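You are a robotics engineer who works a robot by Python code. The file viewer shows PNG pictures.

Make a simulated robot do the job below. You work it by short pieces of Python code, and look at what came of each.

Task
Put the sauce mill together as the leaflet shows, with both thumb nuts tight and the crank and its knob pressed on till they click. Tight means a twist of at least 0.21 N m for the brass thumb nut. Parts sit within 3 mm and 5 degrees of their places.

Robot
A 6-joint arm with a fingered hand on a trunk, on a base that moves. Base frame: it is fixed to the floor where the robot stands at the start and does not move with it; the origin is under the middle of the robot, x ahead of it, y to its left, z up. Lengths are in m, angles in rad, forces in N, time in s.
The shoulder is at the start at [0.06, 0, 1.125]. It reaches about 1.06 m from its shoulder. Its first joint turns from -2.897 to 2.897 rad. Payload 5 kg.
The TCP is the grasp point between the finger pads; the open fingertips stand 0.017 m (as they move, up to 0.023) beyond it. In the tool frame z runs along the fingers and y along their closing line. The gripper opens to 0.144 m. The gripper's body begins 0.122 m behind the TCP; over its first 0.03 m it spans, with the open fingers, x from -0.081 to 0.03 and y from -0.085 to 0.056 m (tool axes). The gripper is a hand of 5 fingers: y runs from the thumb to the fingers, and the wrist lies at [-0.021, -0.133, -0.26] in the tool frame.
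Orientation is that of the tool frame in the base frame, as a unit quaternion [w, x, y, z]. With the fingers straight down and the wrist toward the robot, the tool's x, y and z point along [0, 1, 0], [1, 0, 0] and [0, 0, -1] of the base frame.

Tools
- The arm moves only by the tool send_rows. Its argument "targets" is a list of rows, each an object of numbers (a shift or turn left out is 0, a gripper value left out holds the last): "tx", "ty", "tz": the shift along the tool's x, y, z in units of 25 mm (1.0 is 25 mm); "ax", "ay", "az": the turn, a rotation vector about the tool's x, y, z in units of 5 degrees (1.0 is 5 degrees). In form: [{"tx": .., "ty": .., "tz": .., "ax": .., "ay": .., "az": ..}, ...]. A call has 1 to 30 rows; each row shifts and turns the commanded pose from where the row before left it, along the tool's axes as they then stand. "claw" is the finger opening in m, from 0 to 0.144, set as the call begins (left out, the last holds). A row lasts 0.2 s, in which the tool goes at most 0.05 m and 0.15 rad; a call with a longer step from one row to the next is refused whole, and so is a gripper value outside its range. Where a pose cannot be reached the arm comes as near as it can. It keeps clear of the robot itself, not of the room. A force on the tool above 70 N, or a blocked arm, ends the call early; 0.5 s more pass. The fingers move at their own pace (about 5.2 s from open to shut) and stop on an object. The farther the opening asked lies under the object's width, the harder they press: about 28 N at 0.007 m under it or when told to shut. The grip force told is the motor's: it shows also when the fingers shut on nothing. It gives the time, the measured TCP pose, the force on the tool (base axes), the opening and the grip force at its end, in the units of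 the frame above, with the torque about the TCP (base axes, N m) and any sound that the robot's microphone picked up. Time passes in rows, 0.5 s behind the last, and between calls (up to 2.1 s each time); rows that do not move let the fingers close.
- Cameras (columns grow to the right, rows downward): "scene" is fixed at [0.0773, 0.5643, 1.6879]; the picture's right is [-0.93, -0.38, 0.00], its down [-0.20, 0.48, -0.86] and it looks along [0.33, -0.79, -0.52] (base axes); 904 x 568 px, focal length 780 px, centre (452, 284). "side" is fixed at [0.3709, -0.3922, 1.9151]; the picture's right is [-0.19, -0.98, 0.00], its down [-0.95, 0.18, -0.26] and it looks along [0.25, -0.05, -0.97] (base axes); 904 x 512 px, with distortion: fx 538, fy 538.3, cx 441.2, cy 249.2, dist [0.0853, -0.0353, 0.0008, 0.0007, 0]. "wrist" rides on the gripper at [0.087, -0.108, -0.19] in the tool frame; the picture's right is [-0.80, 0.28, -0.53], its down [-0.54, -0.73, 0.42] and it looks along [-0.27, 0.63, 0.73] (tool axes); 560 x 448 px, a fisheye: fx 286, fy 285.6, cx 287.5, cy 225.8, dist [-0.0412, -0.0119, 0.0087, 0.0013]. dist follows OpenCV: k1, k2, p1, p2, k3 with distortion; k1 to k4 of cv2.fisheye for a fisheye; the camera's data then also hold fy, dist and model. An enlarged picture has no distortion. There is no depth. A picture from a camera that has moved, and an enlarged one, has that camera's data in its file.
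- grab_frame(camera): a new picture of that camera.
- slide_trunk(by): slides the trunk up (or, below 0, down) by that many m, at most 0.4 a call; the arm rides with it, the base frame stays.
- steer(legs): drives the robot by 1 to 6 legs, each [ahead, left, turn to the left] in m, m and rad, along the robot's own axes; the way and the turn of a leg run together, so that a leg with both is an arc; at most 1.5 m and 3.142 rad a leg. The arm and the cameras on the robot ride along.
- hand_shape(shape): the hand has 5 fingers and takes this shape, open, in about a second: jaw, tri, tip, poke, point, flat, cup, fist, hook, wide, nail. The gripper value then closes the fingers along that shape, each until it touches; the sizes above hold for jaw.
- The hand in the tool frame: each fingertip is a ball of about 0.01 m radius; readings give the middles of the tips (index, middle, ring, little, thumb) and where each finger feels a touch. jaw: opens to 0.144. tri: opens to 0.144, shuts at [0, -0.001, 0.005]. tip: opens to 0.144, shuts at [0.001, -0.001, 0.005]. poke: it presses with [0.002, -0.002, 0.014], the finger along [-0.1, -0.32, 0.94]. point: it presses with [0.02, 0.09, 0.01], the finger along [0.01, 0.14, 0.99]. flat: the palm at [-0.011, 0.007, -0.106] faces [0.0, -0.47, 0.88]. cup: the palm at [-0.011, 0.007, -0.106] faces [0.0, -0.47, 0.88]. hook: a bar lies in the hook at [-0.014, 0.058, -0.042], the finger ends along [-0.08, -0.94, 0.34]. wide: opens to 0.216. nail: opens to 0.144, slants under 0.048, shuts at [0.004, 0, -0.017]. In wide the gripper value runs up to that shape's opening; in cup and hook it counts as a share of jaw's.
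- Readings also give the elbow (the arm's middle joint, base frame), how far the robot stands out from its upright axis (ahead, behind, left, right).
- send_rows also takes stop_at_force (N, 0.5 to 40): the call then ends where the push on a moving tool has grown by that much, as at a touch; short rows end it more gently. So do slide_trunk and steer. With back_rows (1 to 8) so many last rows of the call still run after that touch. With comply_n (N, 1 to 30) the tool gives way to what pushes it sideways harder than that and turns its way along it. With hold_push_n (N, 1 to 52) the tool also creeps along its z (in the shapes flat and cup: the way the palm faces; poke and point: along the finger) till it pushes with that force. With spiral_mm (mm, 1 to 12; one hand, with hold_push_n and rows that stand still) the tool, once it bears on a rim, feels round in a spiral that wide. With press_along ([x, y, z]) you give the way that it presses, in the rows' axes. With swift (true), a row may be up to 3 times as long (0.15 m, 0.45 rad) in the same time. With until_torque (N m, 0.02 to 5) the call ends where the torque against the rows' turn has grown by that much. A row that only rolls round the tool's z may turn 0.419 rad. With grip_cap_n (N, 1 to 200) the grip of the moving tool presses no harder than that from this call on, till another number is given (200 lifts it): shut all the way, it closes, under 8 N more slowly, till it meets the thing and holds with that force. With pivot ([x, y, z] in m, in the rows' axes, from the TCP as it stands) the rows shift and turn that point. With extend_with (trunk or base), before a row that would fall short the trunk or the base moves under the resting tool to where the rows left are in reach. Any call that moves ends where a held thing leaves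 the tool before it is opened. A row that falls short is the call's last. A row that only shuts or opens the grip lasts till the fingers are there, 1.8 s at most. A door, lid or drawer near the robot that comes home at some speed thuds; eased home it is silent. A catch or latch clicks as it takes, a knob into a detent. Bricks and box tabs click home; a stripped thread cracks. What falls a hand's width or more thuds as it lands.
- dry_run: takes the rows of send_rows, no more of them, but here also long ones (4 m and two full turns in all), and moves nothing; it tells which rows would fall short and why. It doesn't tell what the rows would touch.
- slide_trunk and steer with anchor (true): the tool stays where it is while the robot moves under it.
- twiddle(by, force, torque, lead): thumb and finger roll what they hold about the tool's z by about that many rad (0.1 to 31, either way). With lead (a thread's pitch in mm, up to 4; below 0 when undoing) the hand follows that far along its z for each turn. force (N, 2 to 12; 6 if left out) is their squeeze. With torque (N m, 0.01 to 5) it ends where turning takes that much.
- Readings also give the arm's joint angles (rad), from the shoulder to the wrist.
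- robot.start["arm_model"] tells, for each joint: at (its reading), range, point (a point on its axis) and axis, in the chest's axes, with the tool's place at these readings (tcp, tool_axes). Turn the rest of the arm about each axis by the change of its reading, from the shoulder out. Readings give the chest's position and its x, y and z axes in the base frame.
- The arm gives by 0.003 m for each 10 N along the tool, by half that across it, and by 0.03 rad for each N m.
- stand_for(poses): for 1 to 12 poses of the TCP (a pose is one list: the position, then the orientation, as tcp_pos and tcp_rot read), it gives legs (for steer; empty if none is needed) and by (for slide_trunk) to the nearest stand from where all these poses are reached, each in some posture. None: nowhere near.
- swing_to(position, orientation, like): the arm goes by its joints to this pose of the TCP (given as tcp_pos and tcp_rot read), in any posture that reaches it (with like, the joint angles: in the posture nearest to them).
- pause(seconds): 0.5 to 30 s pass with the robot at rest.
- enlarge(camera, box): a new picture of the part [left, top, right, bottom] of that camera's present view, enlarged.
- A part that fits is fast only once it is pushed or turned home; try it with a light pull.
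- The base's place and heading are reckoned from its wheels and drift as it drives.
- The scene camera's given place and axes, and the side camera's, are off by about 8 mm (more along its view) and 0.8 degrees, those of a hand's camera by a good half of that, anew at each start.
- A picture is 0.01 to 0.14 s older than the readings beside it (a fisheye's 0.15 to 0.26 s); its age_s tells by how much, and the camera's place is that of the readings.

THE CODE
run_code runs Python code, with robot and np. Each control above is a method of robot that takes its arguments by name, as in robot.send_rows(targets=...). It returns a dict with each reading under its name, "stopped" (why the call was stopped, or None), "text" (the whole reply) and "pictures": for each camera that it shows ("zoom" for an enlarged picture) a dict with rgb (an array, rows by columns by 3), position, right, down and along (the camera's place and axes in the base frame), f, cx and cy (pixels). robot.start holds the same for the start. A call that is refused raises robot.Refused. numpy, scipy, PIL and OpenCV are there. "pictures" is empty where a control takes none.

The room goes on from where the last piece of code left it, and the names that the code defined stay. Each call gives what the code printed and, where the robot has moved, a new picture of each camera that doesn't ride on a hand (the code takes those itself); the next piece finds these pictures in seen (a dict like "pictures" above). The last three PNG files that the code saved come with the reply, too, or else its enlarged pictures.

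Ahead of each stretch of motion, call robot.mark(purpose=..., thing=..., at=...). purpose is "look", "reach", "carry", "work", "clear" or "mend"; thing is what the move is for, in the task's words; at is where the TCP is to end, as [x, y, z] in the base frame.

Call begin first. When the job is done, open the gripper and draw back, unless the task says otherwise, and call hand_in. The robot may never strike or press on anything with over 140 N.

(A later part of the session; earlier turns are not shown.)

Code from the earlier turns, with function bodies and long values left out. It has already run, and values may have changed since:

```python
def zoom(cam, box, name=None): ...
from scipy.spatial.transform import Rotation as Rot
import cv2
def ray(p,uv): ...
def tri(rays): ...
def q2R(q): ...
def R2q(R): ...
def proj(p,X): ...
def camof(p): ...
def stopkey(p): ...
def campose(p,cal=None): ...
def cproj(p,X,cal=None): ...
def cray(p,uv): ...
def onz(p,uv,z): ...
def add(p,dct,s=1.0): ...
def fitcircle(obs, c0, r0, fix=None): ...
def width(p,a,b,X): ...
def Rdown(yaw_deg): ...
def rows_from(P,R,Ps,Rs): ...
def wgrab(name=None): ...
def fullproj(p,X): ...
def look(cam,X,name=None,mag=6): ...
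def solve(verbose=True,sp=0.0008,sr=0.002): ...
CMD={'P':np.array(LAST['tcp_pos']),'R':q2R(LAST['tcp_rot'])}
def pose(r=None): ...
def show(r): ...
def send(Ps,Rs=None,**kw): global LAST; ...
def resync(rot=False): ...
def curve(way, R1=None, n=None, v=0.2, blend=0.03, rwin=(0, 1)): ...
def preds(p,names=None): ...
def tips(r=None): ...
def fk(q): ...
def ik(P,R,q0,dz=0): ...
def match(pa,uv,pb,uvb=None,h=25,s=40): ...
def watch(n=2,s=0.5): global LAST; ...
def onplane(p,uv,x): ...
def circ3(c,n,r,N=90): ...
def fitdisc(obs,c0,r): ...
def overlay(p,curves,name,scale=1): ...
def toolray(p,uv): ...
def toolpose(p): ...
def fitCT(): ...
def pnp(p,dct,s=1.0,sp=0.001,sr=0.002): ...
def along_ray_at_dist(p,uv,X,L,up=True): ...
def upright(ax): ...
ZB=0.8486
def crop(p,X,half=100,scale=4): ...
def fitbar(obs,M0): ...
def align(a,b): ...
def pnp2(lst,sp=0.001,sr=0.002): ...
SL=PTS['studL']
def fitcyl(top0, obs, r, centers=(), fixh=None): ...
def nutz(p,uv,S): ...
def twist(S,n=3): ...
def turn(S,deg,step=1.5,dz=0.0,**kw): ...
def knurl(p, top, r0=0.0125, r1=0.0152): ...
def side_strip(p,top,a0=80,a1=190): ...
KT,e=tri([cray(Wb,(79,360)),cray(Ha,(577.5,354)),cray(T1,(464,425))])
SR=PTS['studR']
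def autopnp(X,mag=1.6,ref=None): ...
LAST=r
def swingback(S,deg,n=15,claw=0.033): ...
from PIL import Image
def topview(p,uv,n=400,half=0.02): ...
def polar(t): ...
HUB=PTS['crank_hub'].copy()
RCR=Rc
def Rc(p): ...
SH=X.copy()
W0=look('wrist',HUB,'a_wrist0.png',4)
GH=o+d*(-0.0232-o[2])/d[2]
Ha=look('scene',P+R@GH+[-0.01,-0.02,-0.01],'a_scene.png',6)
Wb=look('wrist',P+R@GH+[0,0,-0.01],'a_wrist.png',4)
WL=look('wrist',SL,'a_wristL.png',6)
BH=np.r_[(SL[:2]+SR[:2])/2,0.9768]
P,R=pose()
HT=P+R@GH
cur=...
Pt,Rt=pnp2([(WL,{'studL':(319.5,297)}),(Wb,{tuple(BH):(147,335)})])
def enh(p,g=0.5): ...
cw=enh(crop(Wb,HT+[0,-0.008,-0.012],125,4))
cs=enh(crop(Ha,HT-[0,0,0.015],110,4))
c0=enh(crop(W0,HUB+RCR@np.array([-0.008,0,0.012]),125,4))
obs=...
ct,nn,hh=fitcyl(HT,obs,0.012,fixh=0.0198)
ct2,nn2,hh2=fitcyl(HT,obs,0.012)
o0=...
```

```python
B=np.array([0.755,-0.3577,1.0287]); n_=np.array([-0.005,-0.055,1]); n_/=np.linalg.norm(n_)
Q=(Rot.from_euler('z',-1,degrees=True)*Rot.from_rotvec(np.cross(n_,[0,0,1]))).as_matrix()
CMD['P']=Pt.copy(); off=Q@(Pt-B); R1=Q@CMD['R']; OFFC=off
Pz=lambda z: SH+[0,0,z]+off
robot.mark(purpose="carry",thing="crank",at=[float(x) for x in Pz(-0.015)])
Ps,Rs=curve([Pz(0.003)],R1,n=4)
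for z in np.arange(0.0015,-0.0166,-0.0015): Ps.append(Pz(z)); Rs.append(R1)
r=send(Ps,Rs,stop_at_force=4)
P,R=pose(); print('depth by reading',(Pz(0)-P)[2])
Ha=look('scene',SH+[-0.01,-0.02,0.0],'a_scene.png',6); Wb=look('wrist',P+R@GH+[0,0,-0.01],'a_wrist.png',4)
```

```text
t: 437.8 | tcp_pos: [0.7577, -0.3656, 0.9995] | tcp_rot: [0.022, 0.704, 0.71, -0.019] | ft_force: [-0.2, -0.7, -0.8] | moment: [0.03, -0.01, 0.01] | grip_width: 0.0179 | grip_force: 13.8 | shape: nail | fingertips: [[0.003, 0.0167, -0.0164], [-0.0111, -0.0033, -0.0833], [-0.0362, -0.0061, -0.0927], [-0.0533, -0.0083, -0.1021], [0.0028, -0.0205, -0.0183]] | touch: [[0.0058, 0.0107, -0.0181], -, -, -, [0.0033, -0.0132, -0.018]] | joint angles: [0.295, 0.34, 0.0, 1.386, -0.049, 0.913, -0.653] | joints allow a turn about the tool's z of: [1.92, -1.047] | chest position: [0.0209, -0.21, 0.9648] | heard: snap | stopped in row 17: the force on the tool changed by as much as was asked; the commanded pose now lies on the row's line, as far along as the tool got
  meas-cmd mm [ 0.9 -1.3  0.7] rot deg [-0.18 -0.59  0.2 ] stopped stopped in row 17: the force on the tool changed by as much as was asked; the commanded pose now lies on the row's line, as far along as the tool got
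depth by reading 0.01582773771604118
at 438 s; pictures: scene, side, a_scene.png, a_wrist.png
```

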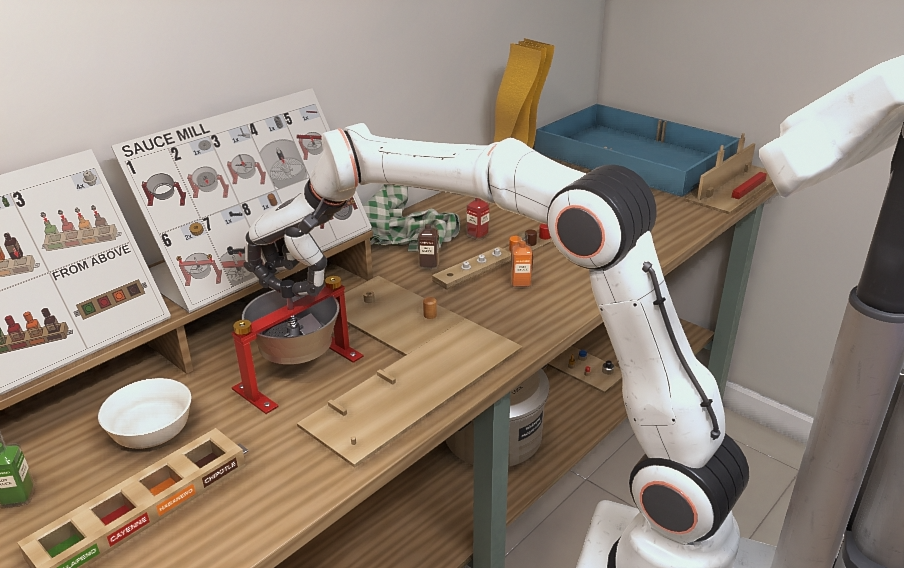

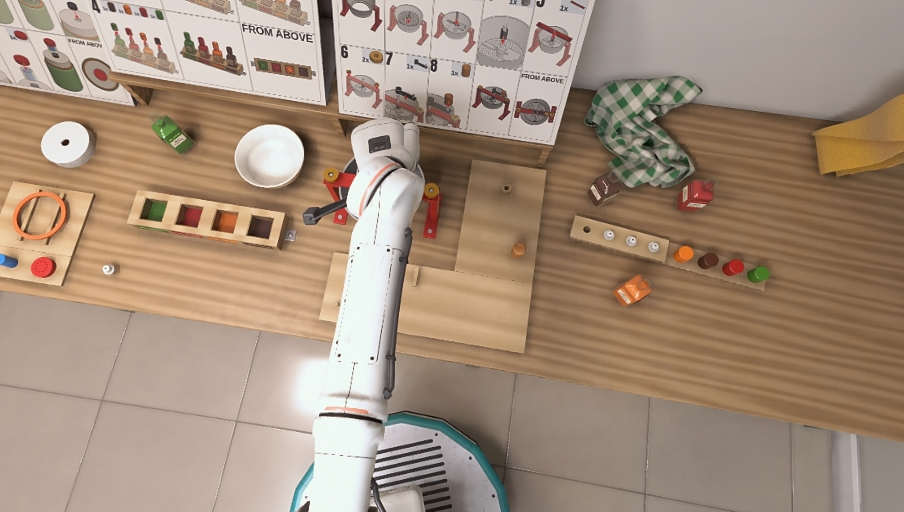

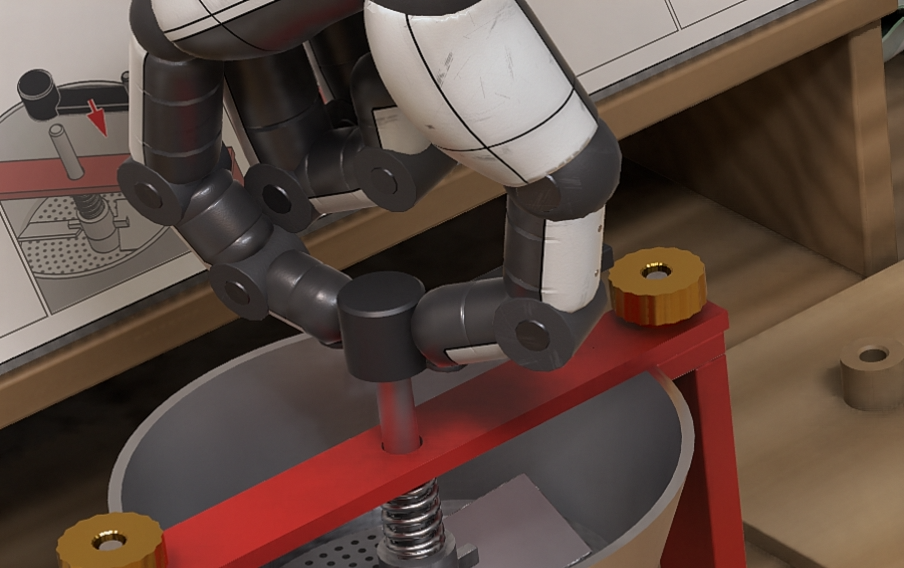

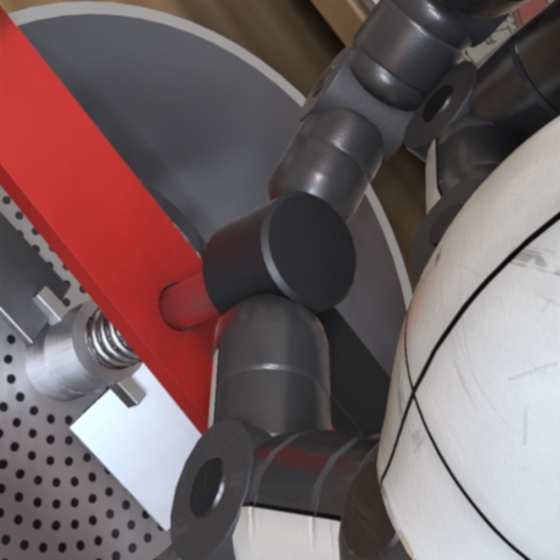

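```python
HaS,WbS=Ha,Wb; Psnap=pose()[0].copy()
CMD['P']=Pz(-0.016); P0=CMD['P'].copy()
robot.mark(purpose="work",thing="crank",at=[float(x) for x in P0])
r=send([P0-[0,0,0.0008*i] for i in range(1,6)],stop_at_force=6)
watch(1)
Ha=look('scene',SH+[-0.01,-0.02,0.0],'a_scene.png',6)
cur=[circ3(SH+[0,0,0.004],[0,0,1],0.012),circ3(SH-[0,0,0.016],[0,0,1],0.012)]
overlay(enh(crop(HaS,SH-[0,0,0.01],80,4)),cur,'o1.png'); overlay(enh(crop(Ha,SH-[0,0,0.01],80,4)),cur,'o2.png')
Image.fromarray(np.hstack([np.array(Image.open('o1.png')),np.array(Image.open('o2.png'))])).save('o1.png')
import os; os.remove('o2.png')
```

```text
t: 439.1 | tcp_pos: [0.7573, -0.3656, 0.9979] | tcp_rot: [0.023, 0.704, 0.709, -0.019] | ft_force: [0.1, 0.1, 4.5] | moment: [0.04, -0.02, 0.04] | grip_width: 0.0187 | grip_force: 14.0 | shape: nail | fingertips: [[0.003, 0.0167, -0.0164], [-0.0111, -0.0033, -0.0833], [-0.0362, -0.0061, -0.0927], [-0.0533, -0.0083, -0.1021], [0.002, -0.021, -0.0194]] | touch: [[0.0047, 0.011, -0.0181], -, -, -, [0.0031, -0.0132, -0.0177]] | joint angles: [0.295, 0.337, 0.0, 1.395, -0.045, 0.904, -0.653] | joints allow a turn about the tool's z of: [1.92, -1.222] | chest position: [0.0206, -0.2099, 0.9649]
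  meas-cmd mm [ 0.5 -1.3  2.6] rot deg [-0.26 -0.67  0.12] stopped None
439.6 [0.7575, -0.3656, 0.9978] w 0.0187 gf 14.2 [0.003, 0.0167, -0.0164] [0.002, -0.021, -0.0194] mid [-0.0111, -0.0033, -0.0833] touch [[0.0046, 0.0111, -0.0187], None, None, None, [0.0029, -0.0133, -0.0175]] F [0.73, -0.11, 4.46] [0.04, 0.02, -0.03]
at 440 s; pictures: scene, side, a_scene.png, o1.png
```

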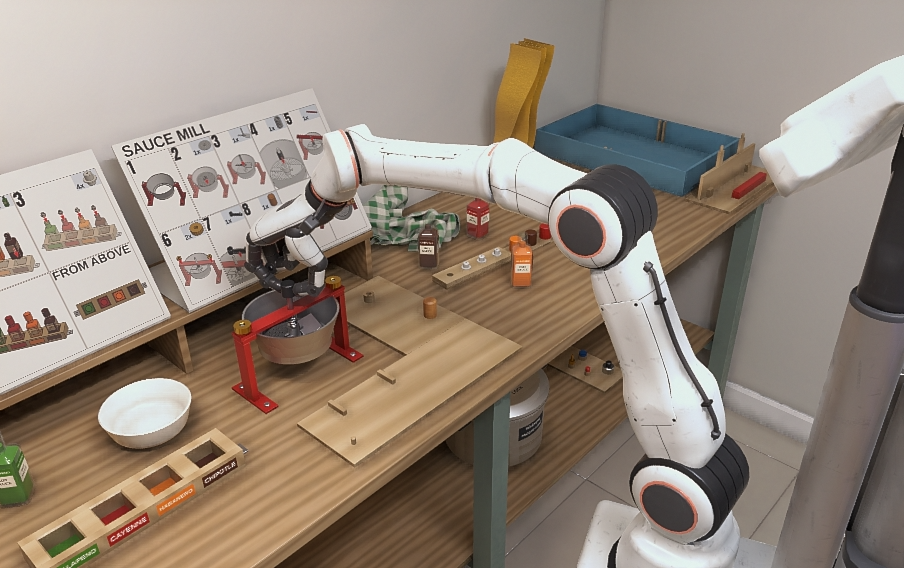

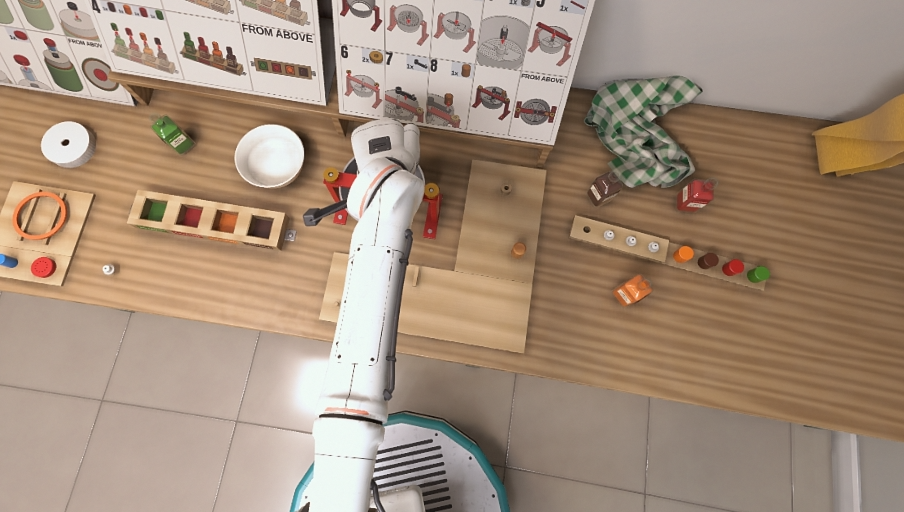

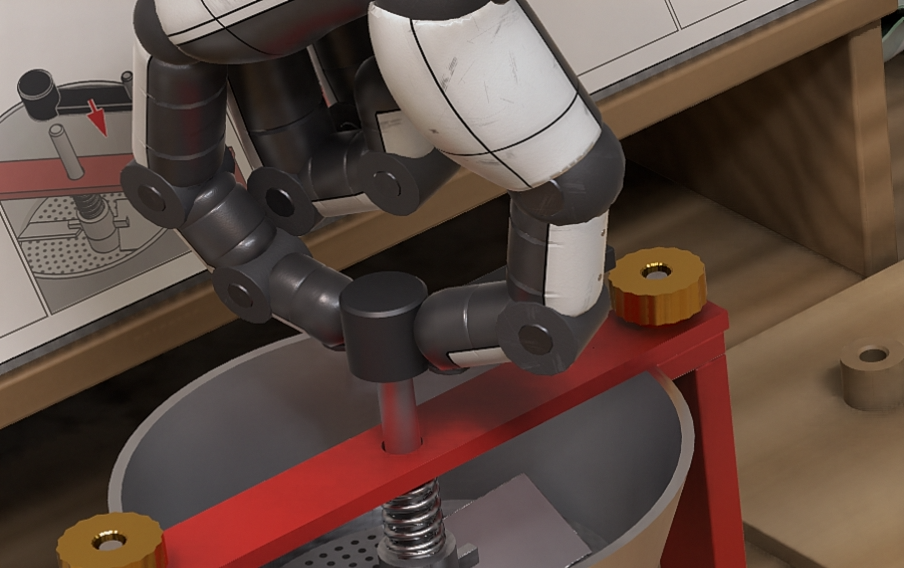

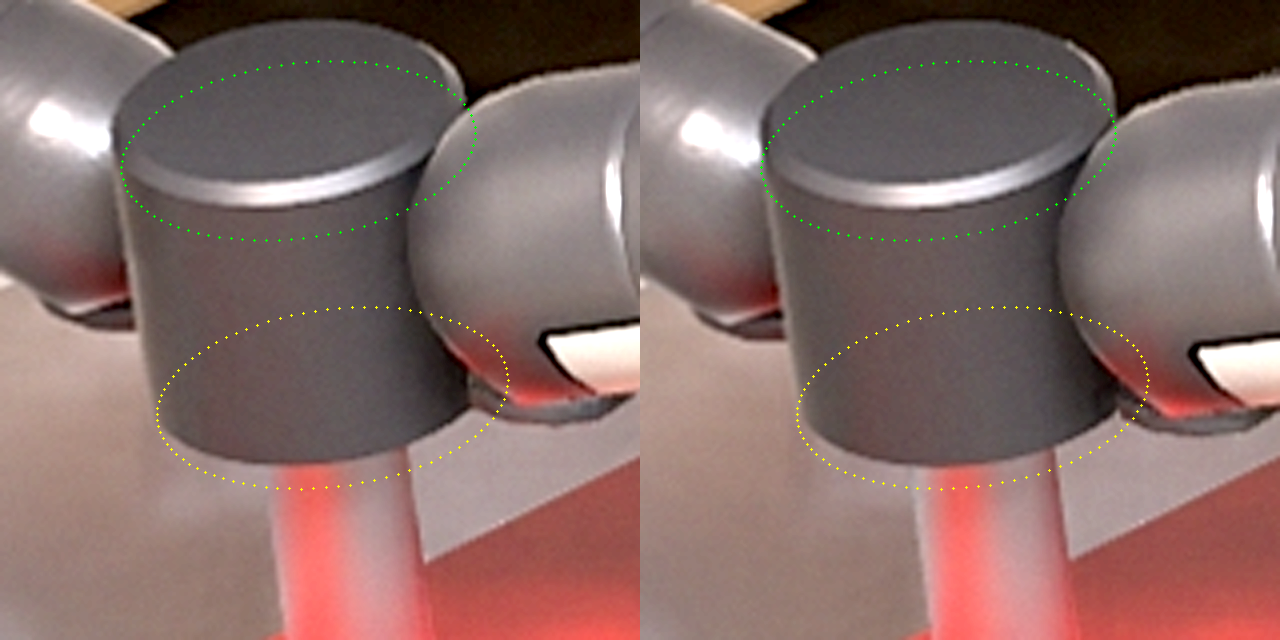

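```python
P1=CMD['P'].copy()
robot.mark(purpose="work",thing="crank",at=[float(x) for x in P1+[0,0,0.0065]])
r=send([P1+[0,0,z] for z in (0.0015,0.003,0.0042,0.005,0.0058,0.0065)],stop_at_force=8)
watch(1)
Hp=look('scene',SH+[-0.01,-0.02,0.0],'a_scene.png',6)
Image.fromarray(np.hstack([cv2.resize(x['rgb'][250:568,300:520],None,fx=3,fy=3,interpolation=cv2.INTER_CUBIC) for x in (Ha,Hp)])).save('o1.png')
```

```text
t: 441.0 | tcp_pos: [0.7589, -0.3657, 1.0] | tcp_rot: [0.022, 0.704, 0.71, -0.02] | ft_force: [0.6, -0.4, -3.3] | moment: [-0.01, -0.03, 0.04] | grip_width: 0.0176 | grip_force: 14.5 | shape: nail | fingertips: [[0.0045, 0.0179, -0.0176], [-0.0111, -0.0033, -0.0833], [-0.0362, -0.0061, -0.0927], [-0.0533, -0.0083, -0.1021], [0.0032, -0.0213, -0.0176]] | touch: [[0.004, 0.0119, -0.0165], -, -, -, [0.0035, -0.0134, -0.018]] | joint angles: [0.295, 0.34, 0.0, 1.384, -0.051, 0.916, -0.653] | joints allow a turn about the tool's z of: [1.92, -1.222] | chest position: [0.021, -0.21, 0.9648]
  meas-cmd mm [ 2.1 -1.4 -1.8] rot deg [-0.26 -0.51  0.2 ] stopped None
441.5 [0.759, -0.3657, 1.0003] w 0.0175 gf 13.7 [0.0049, 0.0179, -0.017] [0.0032, -0.0213, -0.0176] mid [-0.0111, -0.0033, -0.0833] touch [[0.0047, 0.0109, -0.0169], None, None, None, [0.0042, -0.0135, -0.0172]] F [-0.03, 0.02, -3.67] [-0.03, 0.0, -0.02]
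at 442 s; pictures: scene, side, a_scene.png, o1.png
```

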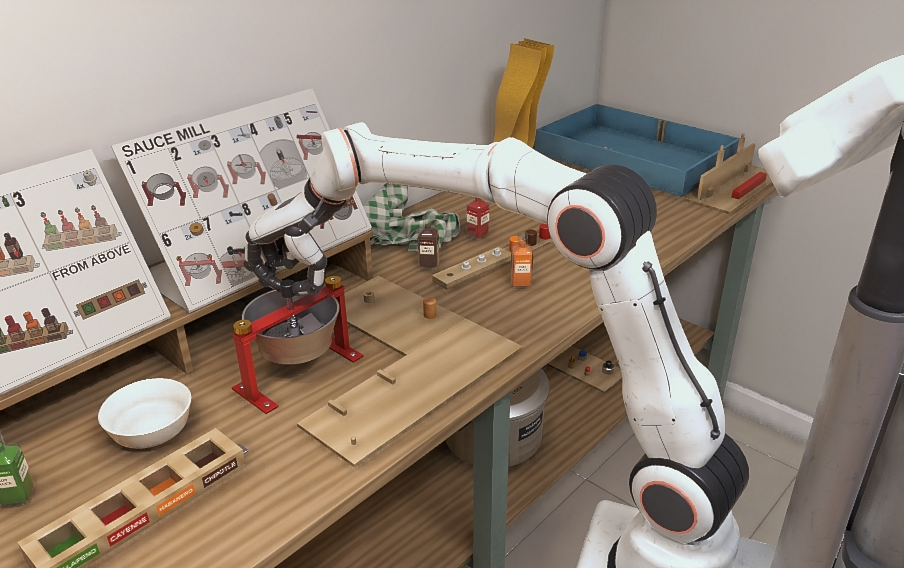

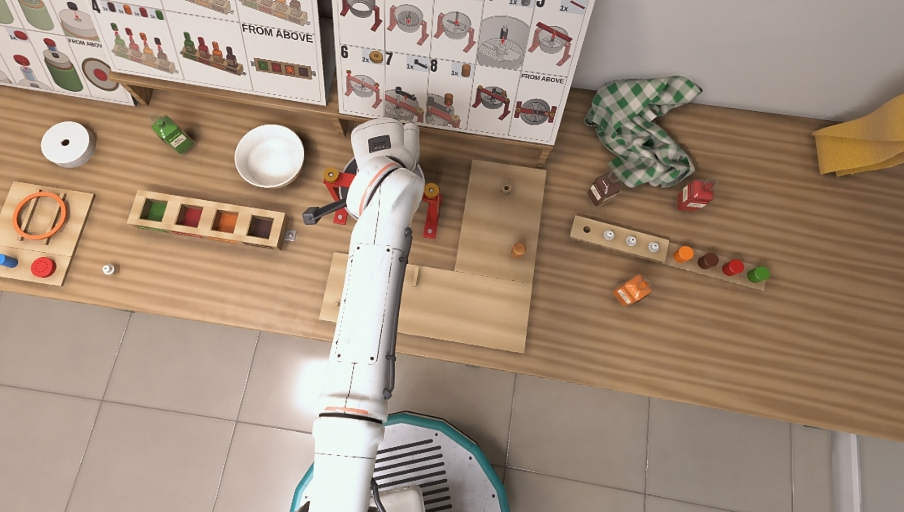

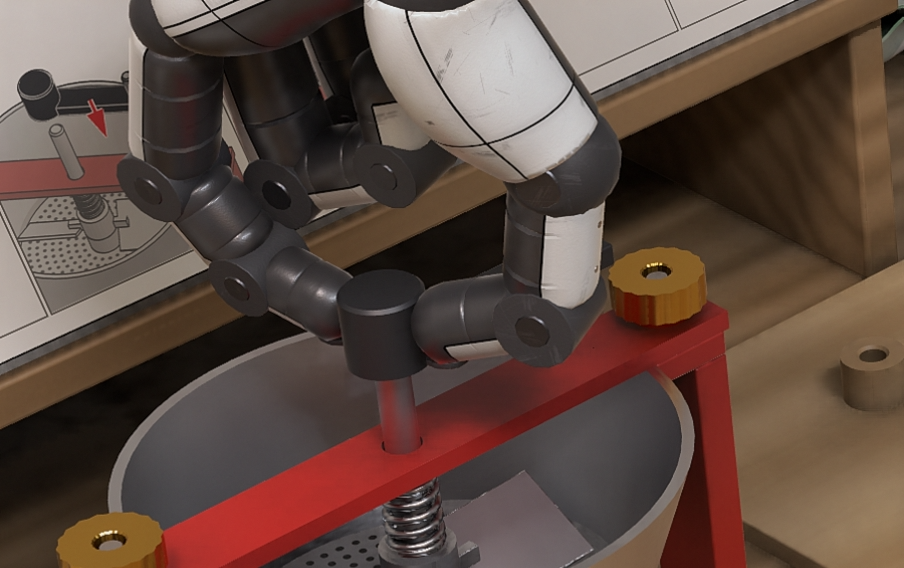

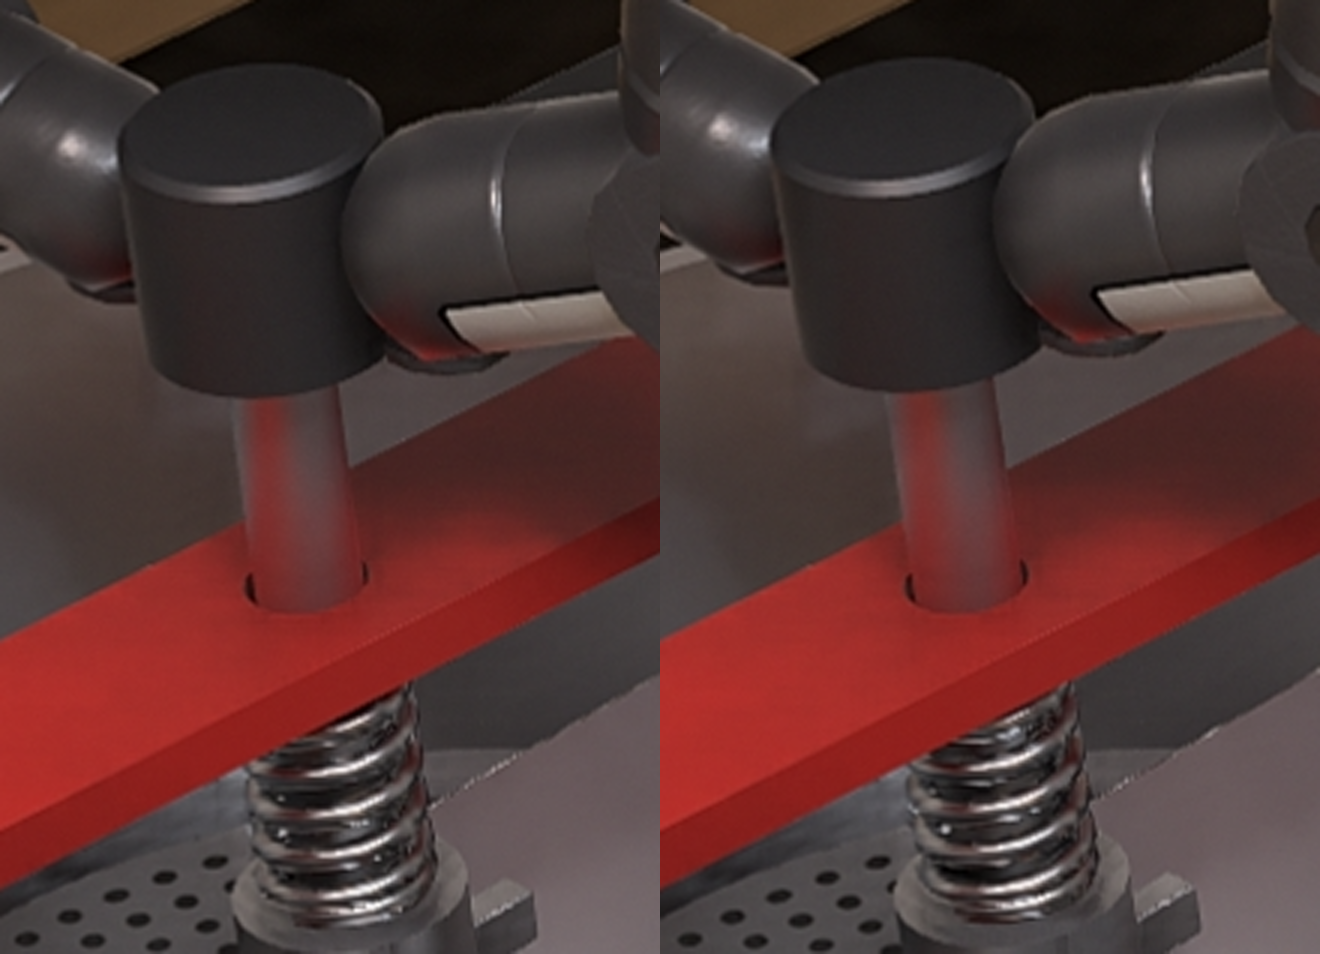

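```python
GK=np.array([0.0036,-0.001,-0.027])
for yaw in (-5,-20,-35,-50):
    Rk=Rdown(yaw); Pk=KT-Rk@GK
    P0=CMD['P']
    Ps,Rs=curve([P0+[0,0,0.05],np.r_[Pk[:2],P0[2]+0.04],Pk],Rk,n=24,blend=[0.02,0.08],rwin=(0.15,0.85))
    rr=robot.dry_run(targets=rows_from(CMD['P'],CMD['R'],Ps,Rs)); print(yaw,rr['text'][:400].replace('\n',' | '))
    try: print(ik(Pk,Rk,np.array(LAST['joint angles'])))
    except Exception as e: print(e)
print([ (j['range']) for j in robot.start['arm_model']['joints']] if isinstance(robot.start['arm_model'],dict) and 'joints' in robot.start['arm_model'] else robot.start['arm_model'])
```

```text
-5 every row is in reach | fingertips at the last pose, as now bent (base frame): [[0.63, -0.606, 0.873], [0.607, -0.62, 0.941], [0.602, -0.644, 0.95], [0.598, -0.661, 0.958], [0.591, -0.604, 0.874]]
(array([ 0.8075,  0.4308,  0.    ,  1.6135,  0.4575,  0.8087, -1.363 ]), np.float64(1.0548329765290881e-07))
-20 every row is in reach | fingertips at the last pose, as now bent (base frame): [[0.629, -0.611, 0.873], [0.603, -0.619, 0.94], [0.592, -0.641, 0.949], [0.584, -0.656, 0.957], [0.592, -0.599, 0.874]]
(array([ 0.7611,  0.3681,  0.    ,  1.7047,  0.3531,  0.6013, -0.9352]), np.float64(9.056538102415501e-08))
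-35 every row is in reach | fingertips at the last pose, as now bent (base frame): [[0.627, -0.616, 0.872], [0.6, -0.617, 0.94], [0.583, -0.635, 0.949], [0.572, -0.647, 0.957], [0.594, -0.594, 0.874]]
(array([ 0.7014,  0.33  ,  0.    ,  1.7587,  0.0145,  0.4764, -0.3137]), np.float64(5.7799617364568667e-08))
-50 every row is in reach | fingertips at the last pose, as now bent (base frame): [[0.624, -0.62, 0.872], [0.597, -0.614, 0.94], [0.577, -0.627, 0.949], [0.562, -0.636, 0.957], [0.598, -0.59, 0.874]]
(array([ 0.635 ,  0.3201,  0.    ,  1.7723, -0.4702,  0.5084,  0.3765]), np.float64(1.8041797232499034e-07))
{'at': [1.72404, 0.11467, 0.0, 1.6612, 0.07208, 1.80956, -2.38237], 'range': [[-2.86234, 2.86234], [-1.46608, 2.05949], [0.0, 0.0], [0.03491, 2.56563], [-2.86234, 2.86234], [-2.86234, 2.86234], [-3.00197, 3.00197]], 'point': [[0.0604, 0.0008, -0.1714], [0.0605, 0.0009, 0.0002], [0.0587, -0.011, 0.1056], [0.0485, -0.0772, 0.3472], [0.0277, -0.2121, 0.3589], [-0.014, -0.4821, 0.3024], [0.0281, -0.4821, 0.2464]], 'axis': [[-0.0004, -0.0008, -1.0], [0.9883, -0.1527, -0.0003], [0.0, 0.0, 0.0], [0.9883, -0.1527, -0.0003], [-0.1496, -0.9677, -0.2027], [0.7768, -0.6284, -0.0406], [0.6014, -0.0008, -0.799]], 'slides': [False, False, False, False, False, False, False], 'tcp': [0.1192, -0.461, 0.0421], 'tool_axes': [[0.0003, 1.0, -0.0009], [1.0, -0.0003, -0.0005], [-0.0005, -0.0009, -1.0]]}
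at 442 s; pictures: scene, side
```

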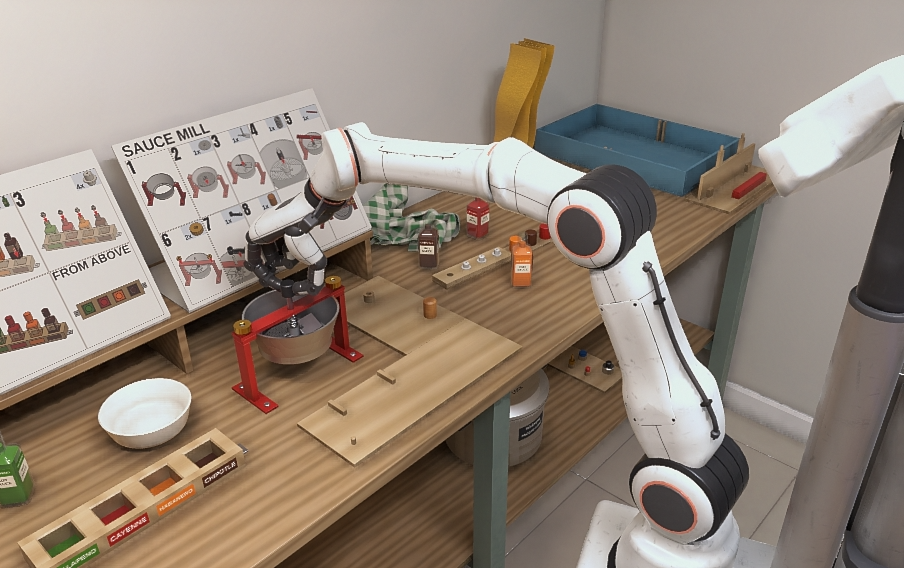

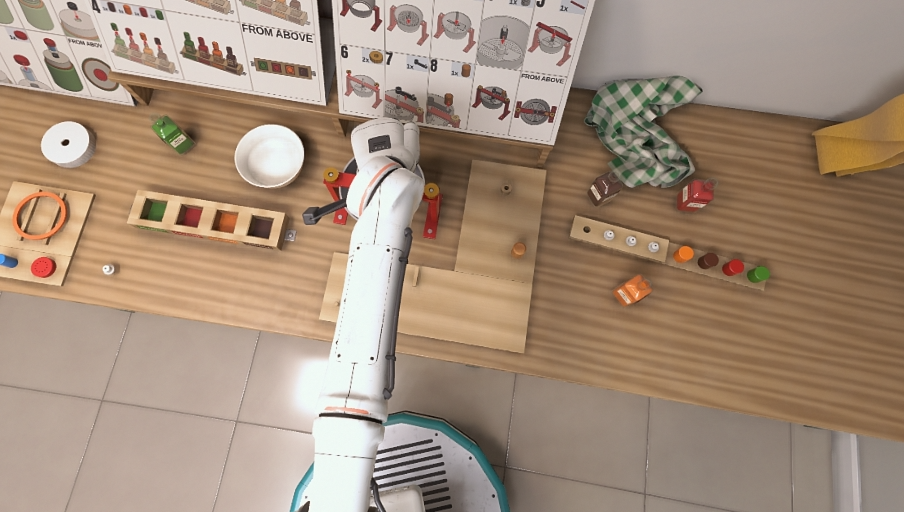

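```python
RK=Rdown(-5); Pk=KT-RK@GK
P0=CMD['P']-[0,0,0.0025]
robot.mark(purpose="clear",thing="crank",at=[float(x) for x in P0+[0,0,0.004]])
r=send([P0,P0,P0,P0+[0,0,0.001],P0+[0,0,0.004]],claw=0.038)
robot.mark(purpose="reach",thing="knob",at=[float(x) for x in Pk])
Ps,Rs=curve([P0+[0,0,0.05],np.r_[Pk[:2],P0[2]+0.04],Pk+[0,0,0.032]],RK,n=22,blend=[0.02,0.11],rwin=(0.1,0.8))
r=send(Ps,Rs)
PIN=np.r_[SH[:2]+0.064*np.array([np.cos(np.radians(-110.5)),np.sin(np.radians(-110.5))]),1.028]
Wb=look('wrist',KT,'a_wrist.png',4); Hb=look('side',(PIN+SH)/2,'a_side.png',6); Hs=look('scene',(PIN+SH)/2,'a_scene.png',6)
print(cproj(Wb,KT),cproj(Hb,PIN),cproj(Hs,PIN))
```

```text
t: 443.0 | tcp_pos: [0.7586, -0.3665, 1.0043] | tcp_rot: [0.022, 0.704, 0.71, -0.02] | ft_force: [0.2, 0.0, -0.2] | moment: [0.0, -0.02, 0.02] | grip_width: 0.0378 | grip_force: 0.0 | shape: nail | fingertips: [[0.0033, 0.0291, -0.0153], [-0.0133, -0.0047, -0.0676], [-0.035, -0.0092, -0.0806], [-0.052, -0.0108, -0.0911], [0.0031, -0.0303, -0.0179]] | joint angles: [0.295, 0.34, 0.0, 1.374, -0.056, 0.927, -0.654] | joints allow a turn about the tool's z of: [1.92, -1.047] | chest position: [0.0209, -0.21, 0.9648]
  meas-cmd mm [ 1.8 -2.2  1. ] rot deg [-0.26 -0.51  0.2 ] stopped None
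t: 447.7 | tcp_pos: [0.6101, -0.6107, 0.8888] | tcp_rot: [0.003, 0.737, 0.675, 0.004] | ft_force: [0.0, 0.8, 0.6] | moment: [-0.02, 0.02, 0.0] | grip_width: 0.038 | grip_force: 0.1 | shape: nail | fingertips: [[0.0033, 0.0291, -0.0153], [-0.012, -0.0054, -0.0672], [-0.0349, -0.01, -0.0778], [-0.0516, -0.0126, -0.0872], [0.0031, -0.0303, -0.0179]] | joint angles: [0.81, 0.405, 0.0, 1.574, 0.408, 0.864, -1.33] | joints allow a turn about the tool's z of: [0.349, -1.396] | chest position: [0.0205, -0.2107, 0.9648]
  meas-cmd mm [ 0.8 -3.7 -0.4] rot deg [ 0.06 -0.57 -0.03] stopped None
[288.3401 259.4781] [562.144  269.3779] [545.7705 233.378 ]
at 448 s; pictures: scene, side, a_wrist.png, a_side.png, a_scene.png
```

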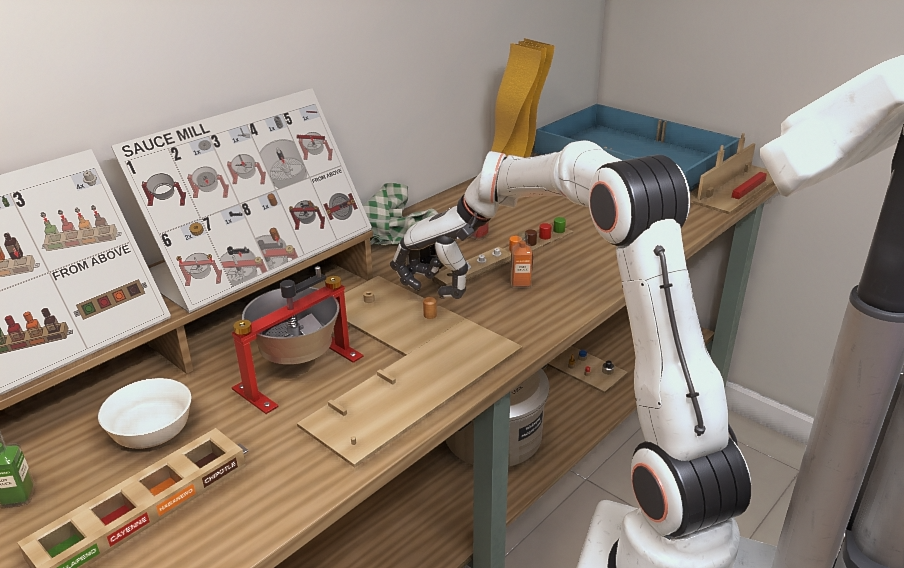

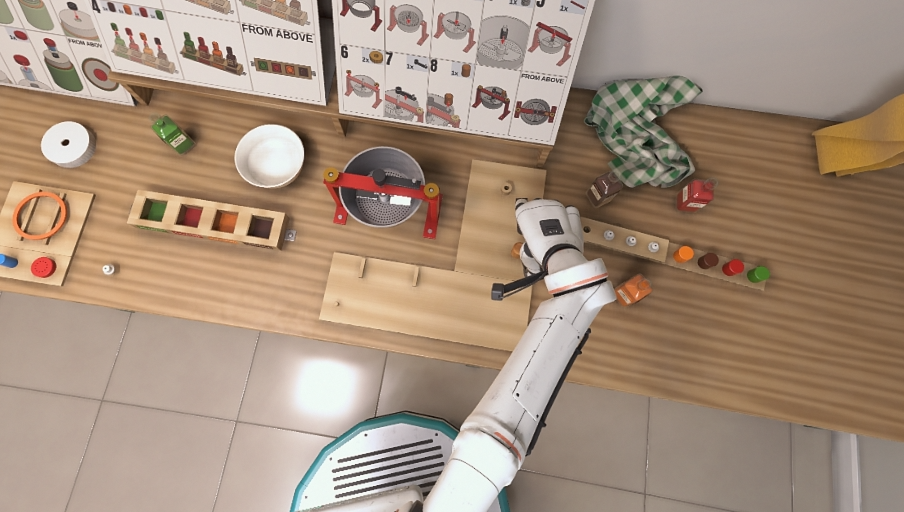

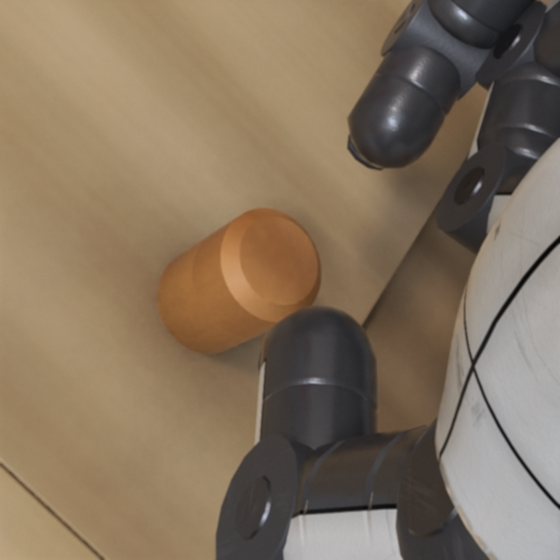

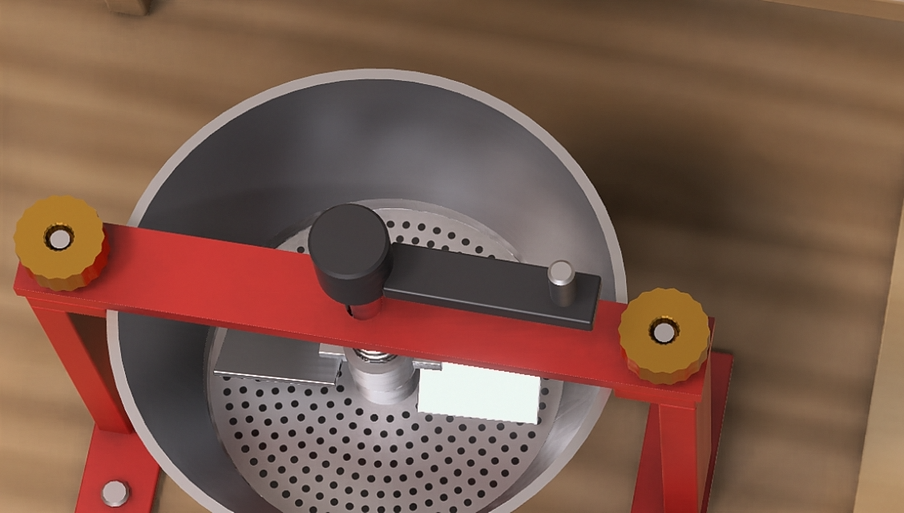

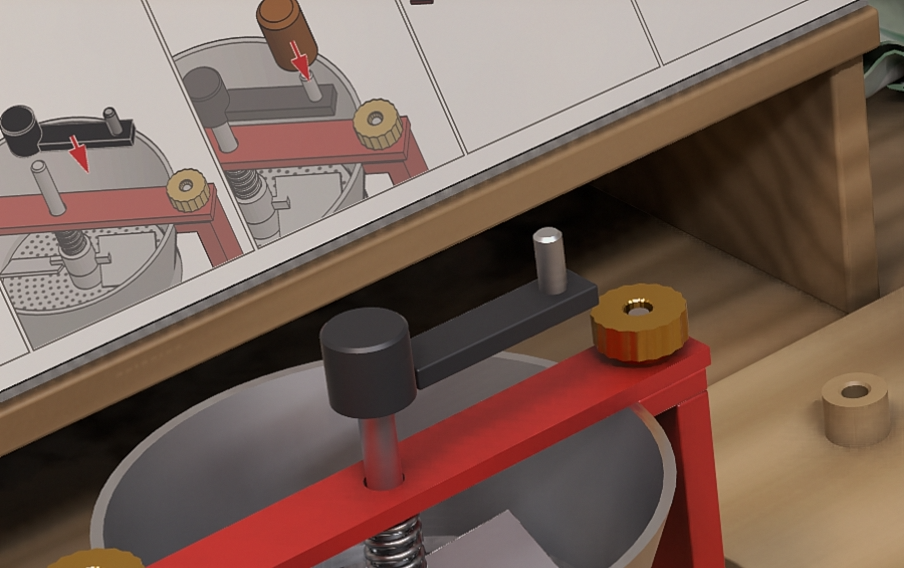

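```python
X,e=tri([cray(Hb,(561,271)),cray(Hs,(547,233))]); print('pin',X,e); PIN=X.copy()
X,e=tri([cray(Hb,(348.5,239)),cray(Hs,(365,327.5))]); print('hub',X,e); HUB2=X.copy(); print(np.degrees(np.arctan2(*(PIN-HUB2)[1::-1])),np.linalg.norm((PIN-HUB2)[:2]),(PIN-HUB2)[2])
HbC,HsC=Hb,Hs
cb=crop(Hb,PIN,40,6); cs=crop(Hs,PIN,40,6)
cur=[circ3(PIN,[0,0,1],0.003),circ3(PIN-[0,0,0.001],[0,0,1],0.004)]
overlay(cb,cur,'o1.png'); overlay(cs,cur,'o2.png')
Image.fromarray(np.hstack([np.array(Image.open('o1.png')),np.array(Image.open('o2.png'))])).save('o1.png'); os.remove('o2.png')
Pt,Rt=pnp2([(Wb,{tuple(KT):(279,260.5)})]); print(Pt,CMD['P'],pose()[0])
CMD['P']=Pt.copy(); Pk=KT-Rt@GK
robot.mark(purpose="reach",thing="knob",at=[float(x) for x in Pk])
Ps,Rs=curve([Pk],n=7)
r=send(Ps,Rs,stop_at_force=3)
Ha=look('scene',KT,'a_scene.png',6); Wb=look('wrist',KT,'a_wrist.png',4); print(cproj(Wb,KT))
```

```text
pin [ 0.7328 -0.4188  1.0285] [np.float64(3.1817173603441156e-05), np.float64(3.181717360342136e-05)]
hub [ 0.7558 -0.3592  1.0257] [np.float64(0.0002541522215933866), np.float64(0.0002541522215931082)]
-111.08065888011787 0.06385836030816928 0.0028398965553839695
pnp [ 0.0005 -0.0013  0.0009 -0.0013 -0.0007 -0.0003] err [ 0.4 -0. ]
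[ 0.6114 -0.6116  0.8895] [ 0.6093 -0.607   0.8892] [ 0.6101 -0.6107  0.8888]
t: 449.6 | tcp_pos: [0.6112, -0.6044, 0.8557] | tcp_rot: [0.003, 0.737, 0.675, 0.004] | ft_force: [-0.1, -0.9, -0.8] | moment: [0.01, 0.02, 0.01] | grip_width: 0.038 | grip_force: 0.0 | shape: nail | fingertips: [[0.0033, 0.0291, -0.0153], [-0.012, -0.0054, -0.0672], [-0.0349, -0.01, -0.0778], [-0.0516, -0.0126, -0.0872], [0.0031, -0.0303, -0.0179]] | joint angles: [0.803, 0.422, 0.0, 1.63, 0.48, 0.791, -1.37] | joints allow a turn about the tool's z of: [0.349, -1.396] | chest position: [0.0206, -0.2107, 0.9648]
  meas-cmd mm [ 1.6  2.6 -1.5] rot deg [ 0.06 -0.57 -0.03] stopped None
[274.5238 263.8963]
at 450 s; pictures: scene, side, o1.png, a_scene.png, a_wrist.png
```

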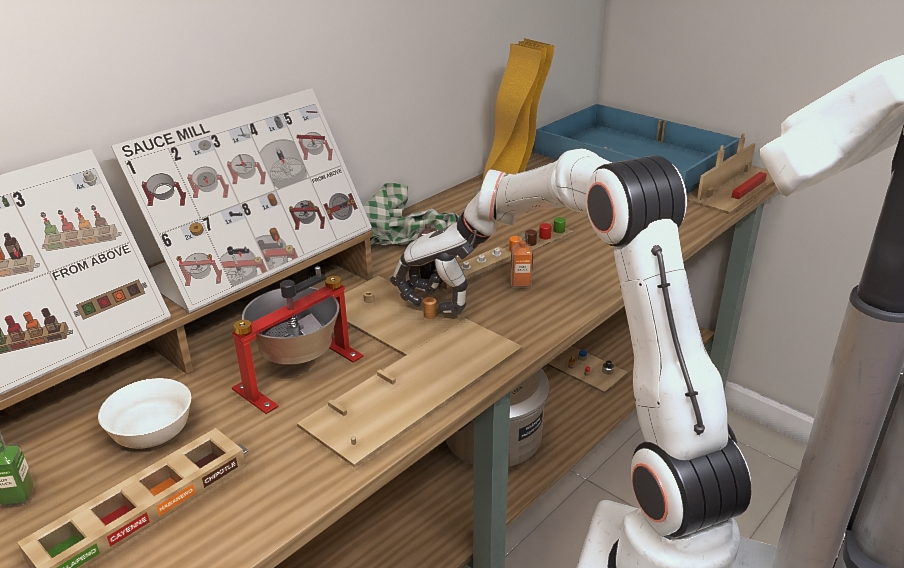

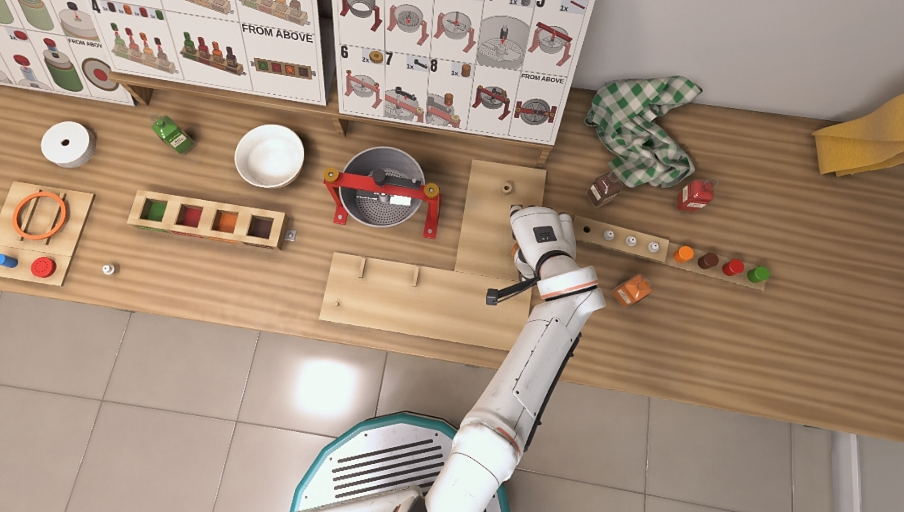

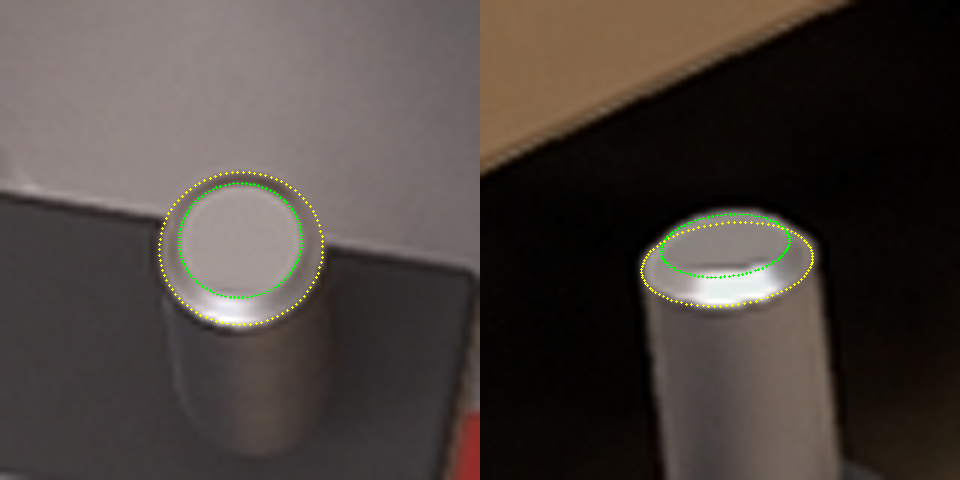

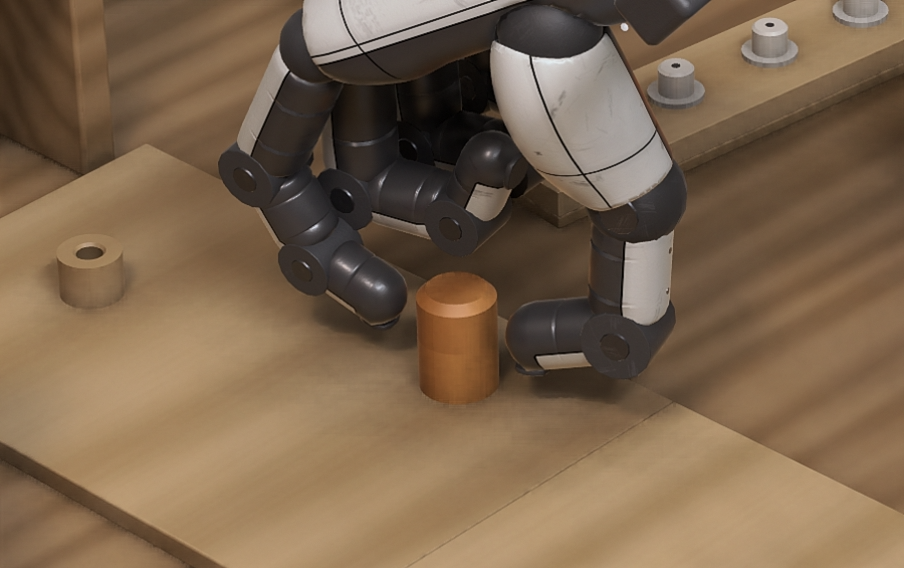

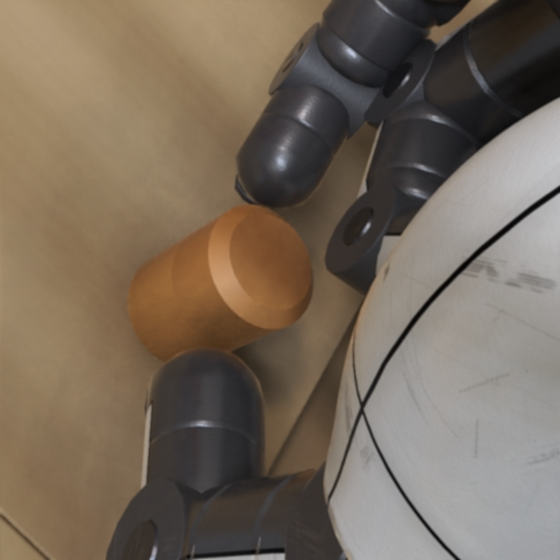

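```python
PIN[2]+=0.0004
o,d=toolray(Wb,(270,260))
for z in (-0.026,-0.027,-0.028,-0.029): print(o+d*(z-o[2])/d[2])
Pt,Rt=pnp2([(Wb,{tuple(KT):(270,260)})]); print(Pt,Rt.T@(KT-Pt))
for k,uv in ((0,(380,293)),(4,(532,333))):
    t=np.array(LAST['fingertips'][k]); print(k,cproj(Ha,Pt+Rt@t),uv)
```

```text
[ 0.0027 -0.0006 -0.026 ]
[ 0.0033 -0.0013 -0.027 ]
[ 0.0038 -0.002  -0.028 ]
[ 0.0043 -0.0026 -0.029 ]
pnp [-0.0004 -0.0008  0.0002 -0.0006  0.0002 -0.0005] err [0.1 0.1]
[ 0.6098 -0.6065  0.8574] [ 0.0031 -0.0012 -0.0268]
0 [375.3904 295.5203] (380, 293)
4 [537.2793 333.9294] (532, 333)
at 450 s; pictures: none, as the robot has not moved
```

```python
CMD['P']=Pt.copy(); P0=Pt.copy(); GK=Rt.T@(KT-Pt); OK_=Pt-KT
robot.mark(purpose="reach",thing="knob",at=[float(x) for x in P0])
r=send([P0]*6,claw=0.0,grip_cap_n=14)
W0=look('wrist',KT,'a_wrist0.png',4); HK0=look('scene',KT,None,6)
HKN=KT[2]-ZB
if r['grip_force']>8 and r['grip_width']>0.015:
    Pa=PIN+[0,0,HKN+0.008]+OK_
    robot.mark(purpose="carry",thing="knob",at=[float(x) for x in Pa-[0,0,0.023]])
    Ps,Rs=curve([np.r_[P0[:2],Pa[2]+0.014],Pa+[0,0,0.014],Pa],n=22,blend=[0.11,0.014])
    r=send(Ps,Rs)
    P,R=pose(); Ha=look('scene',PIN+[0,0.01,0.01],'a_scene.png',6); Wb=look('wrist',P+R@GK+[0,0,-0.02],'a_wrist.png',4)
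```

```text
t: 451.8 | tcp_pos: [0.6111, -0.6045, 0.856] | tcp_rot: [0.003, 0.737, 0.675, 0.004] | ft_force: [-0.4, 0.0, -0.3] | mean force: [0.06, 0.09, 0.02] | moment: [-0.01, -0.01, 0.01] | grip_width: 0.0199 | grip_force: 13.7 | shape: nail | fingertips: [[0.0036, 0.0177, -0.0162], [-0.0121, -0.0036, -0.0819], [-0.0369, -0.008, -0.0918], [-0.0515, -0.0081, -0.0994], [0.0031, -0.0231, -0.0171]] | touch: [[0.0044, 0.0107, -0.0163], -, -, -, [0.0036, -0.0135, -0.018]] | joint angles: [0.803, 0.422, 0.0, 1.63, 0.48, 0.791, -1.37] | joints allow a turn about the tool's z of: [0.349, -1.396] | chest position: [0.0205, -0.2107, 0.9648]
  meas-cmd mm [ 1.3  2.  -1.4] rot deg [ 0.06 -0.57 -0.03] stopped None
t: 456.7 | tcp_pos: [0.7319, -0.4185, 1.046] | tcp_rot: [0.003, 0.737, 0.675, 0.004] | ft_force: [-0.7, -0.9, 0.8] | moment: [0.0, -0.04, -0.03] | grip_width: 0.0198 | grip_force: 13.9 | shape: nail | fingertips: [[0.0036, 0.0177, -0.0162], [-0.012, -0.0043, -0.0831], [-0.0362, -0.0075, -0.0933], [-0.0528, -0.0069, -0.1004], [0.0031, -0.0231, -0.0171]] | touch: [[0.0034, 0.0115, -0.016], -, -, -, [0.0036, -0.0139, -0.018]] | joint angles: [0.405, 0.311, 0.0, 1.319, -0.038, 1.044, -0.684] | joints allow a turn about the tool's z of: [1.745, -1.047] | chest position: [0.0208, -0.2101, 0.9648]
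  meas-cmd mm [-2.1  3.5  0.3] rot deg [ 0.06 -0.57 -0.03] stopped None
at 457 s; pictures: scene, side, a_wrist0.png, a_scene.png, a_wrist.png
```

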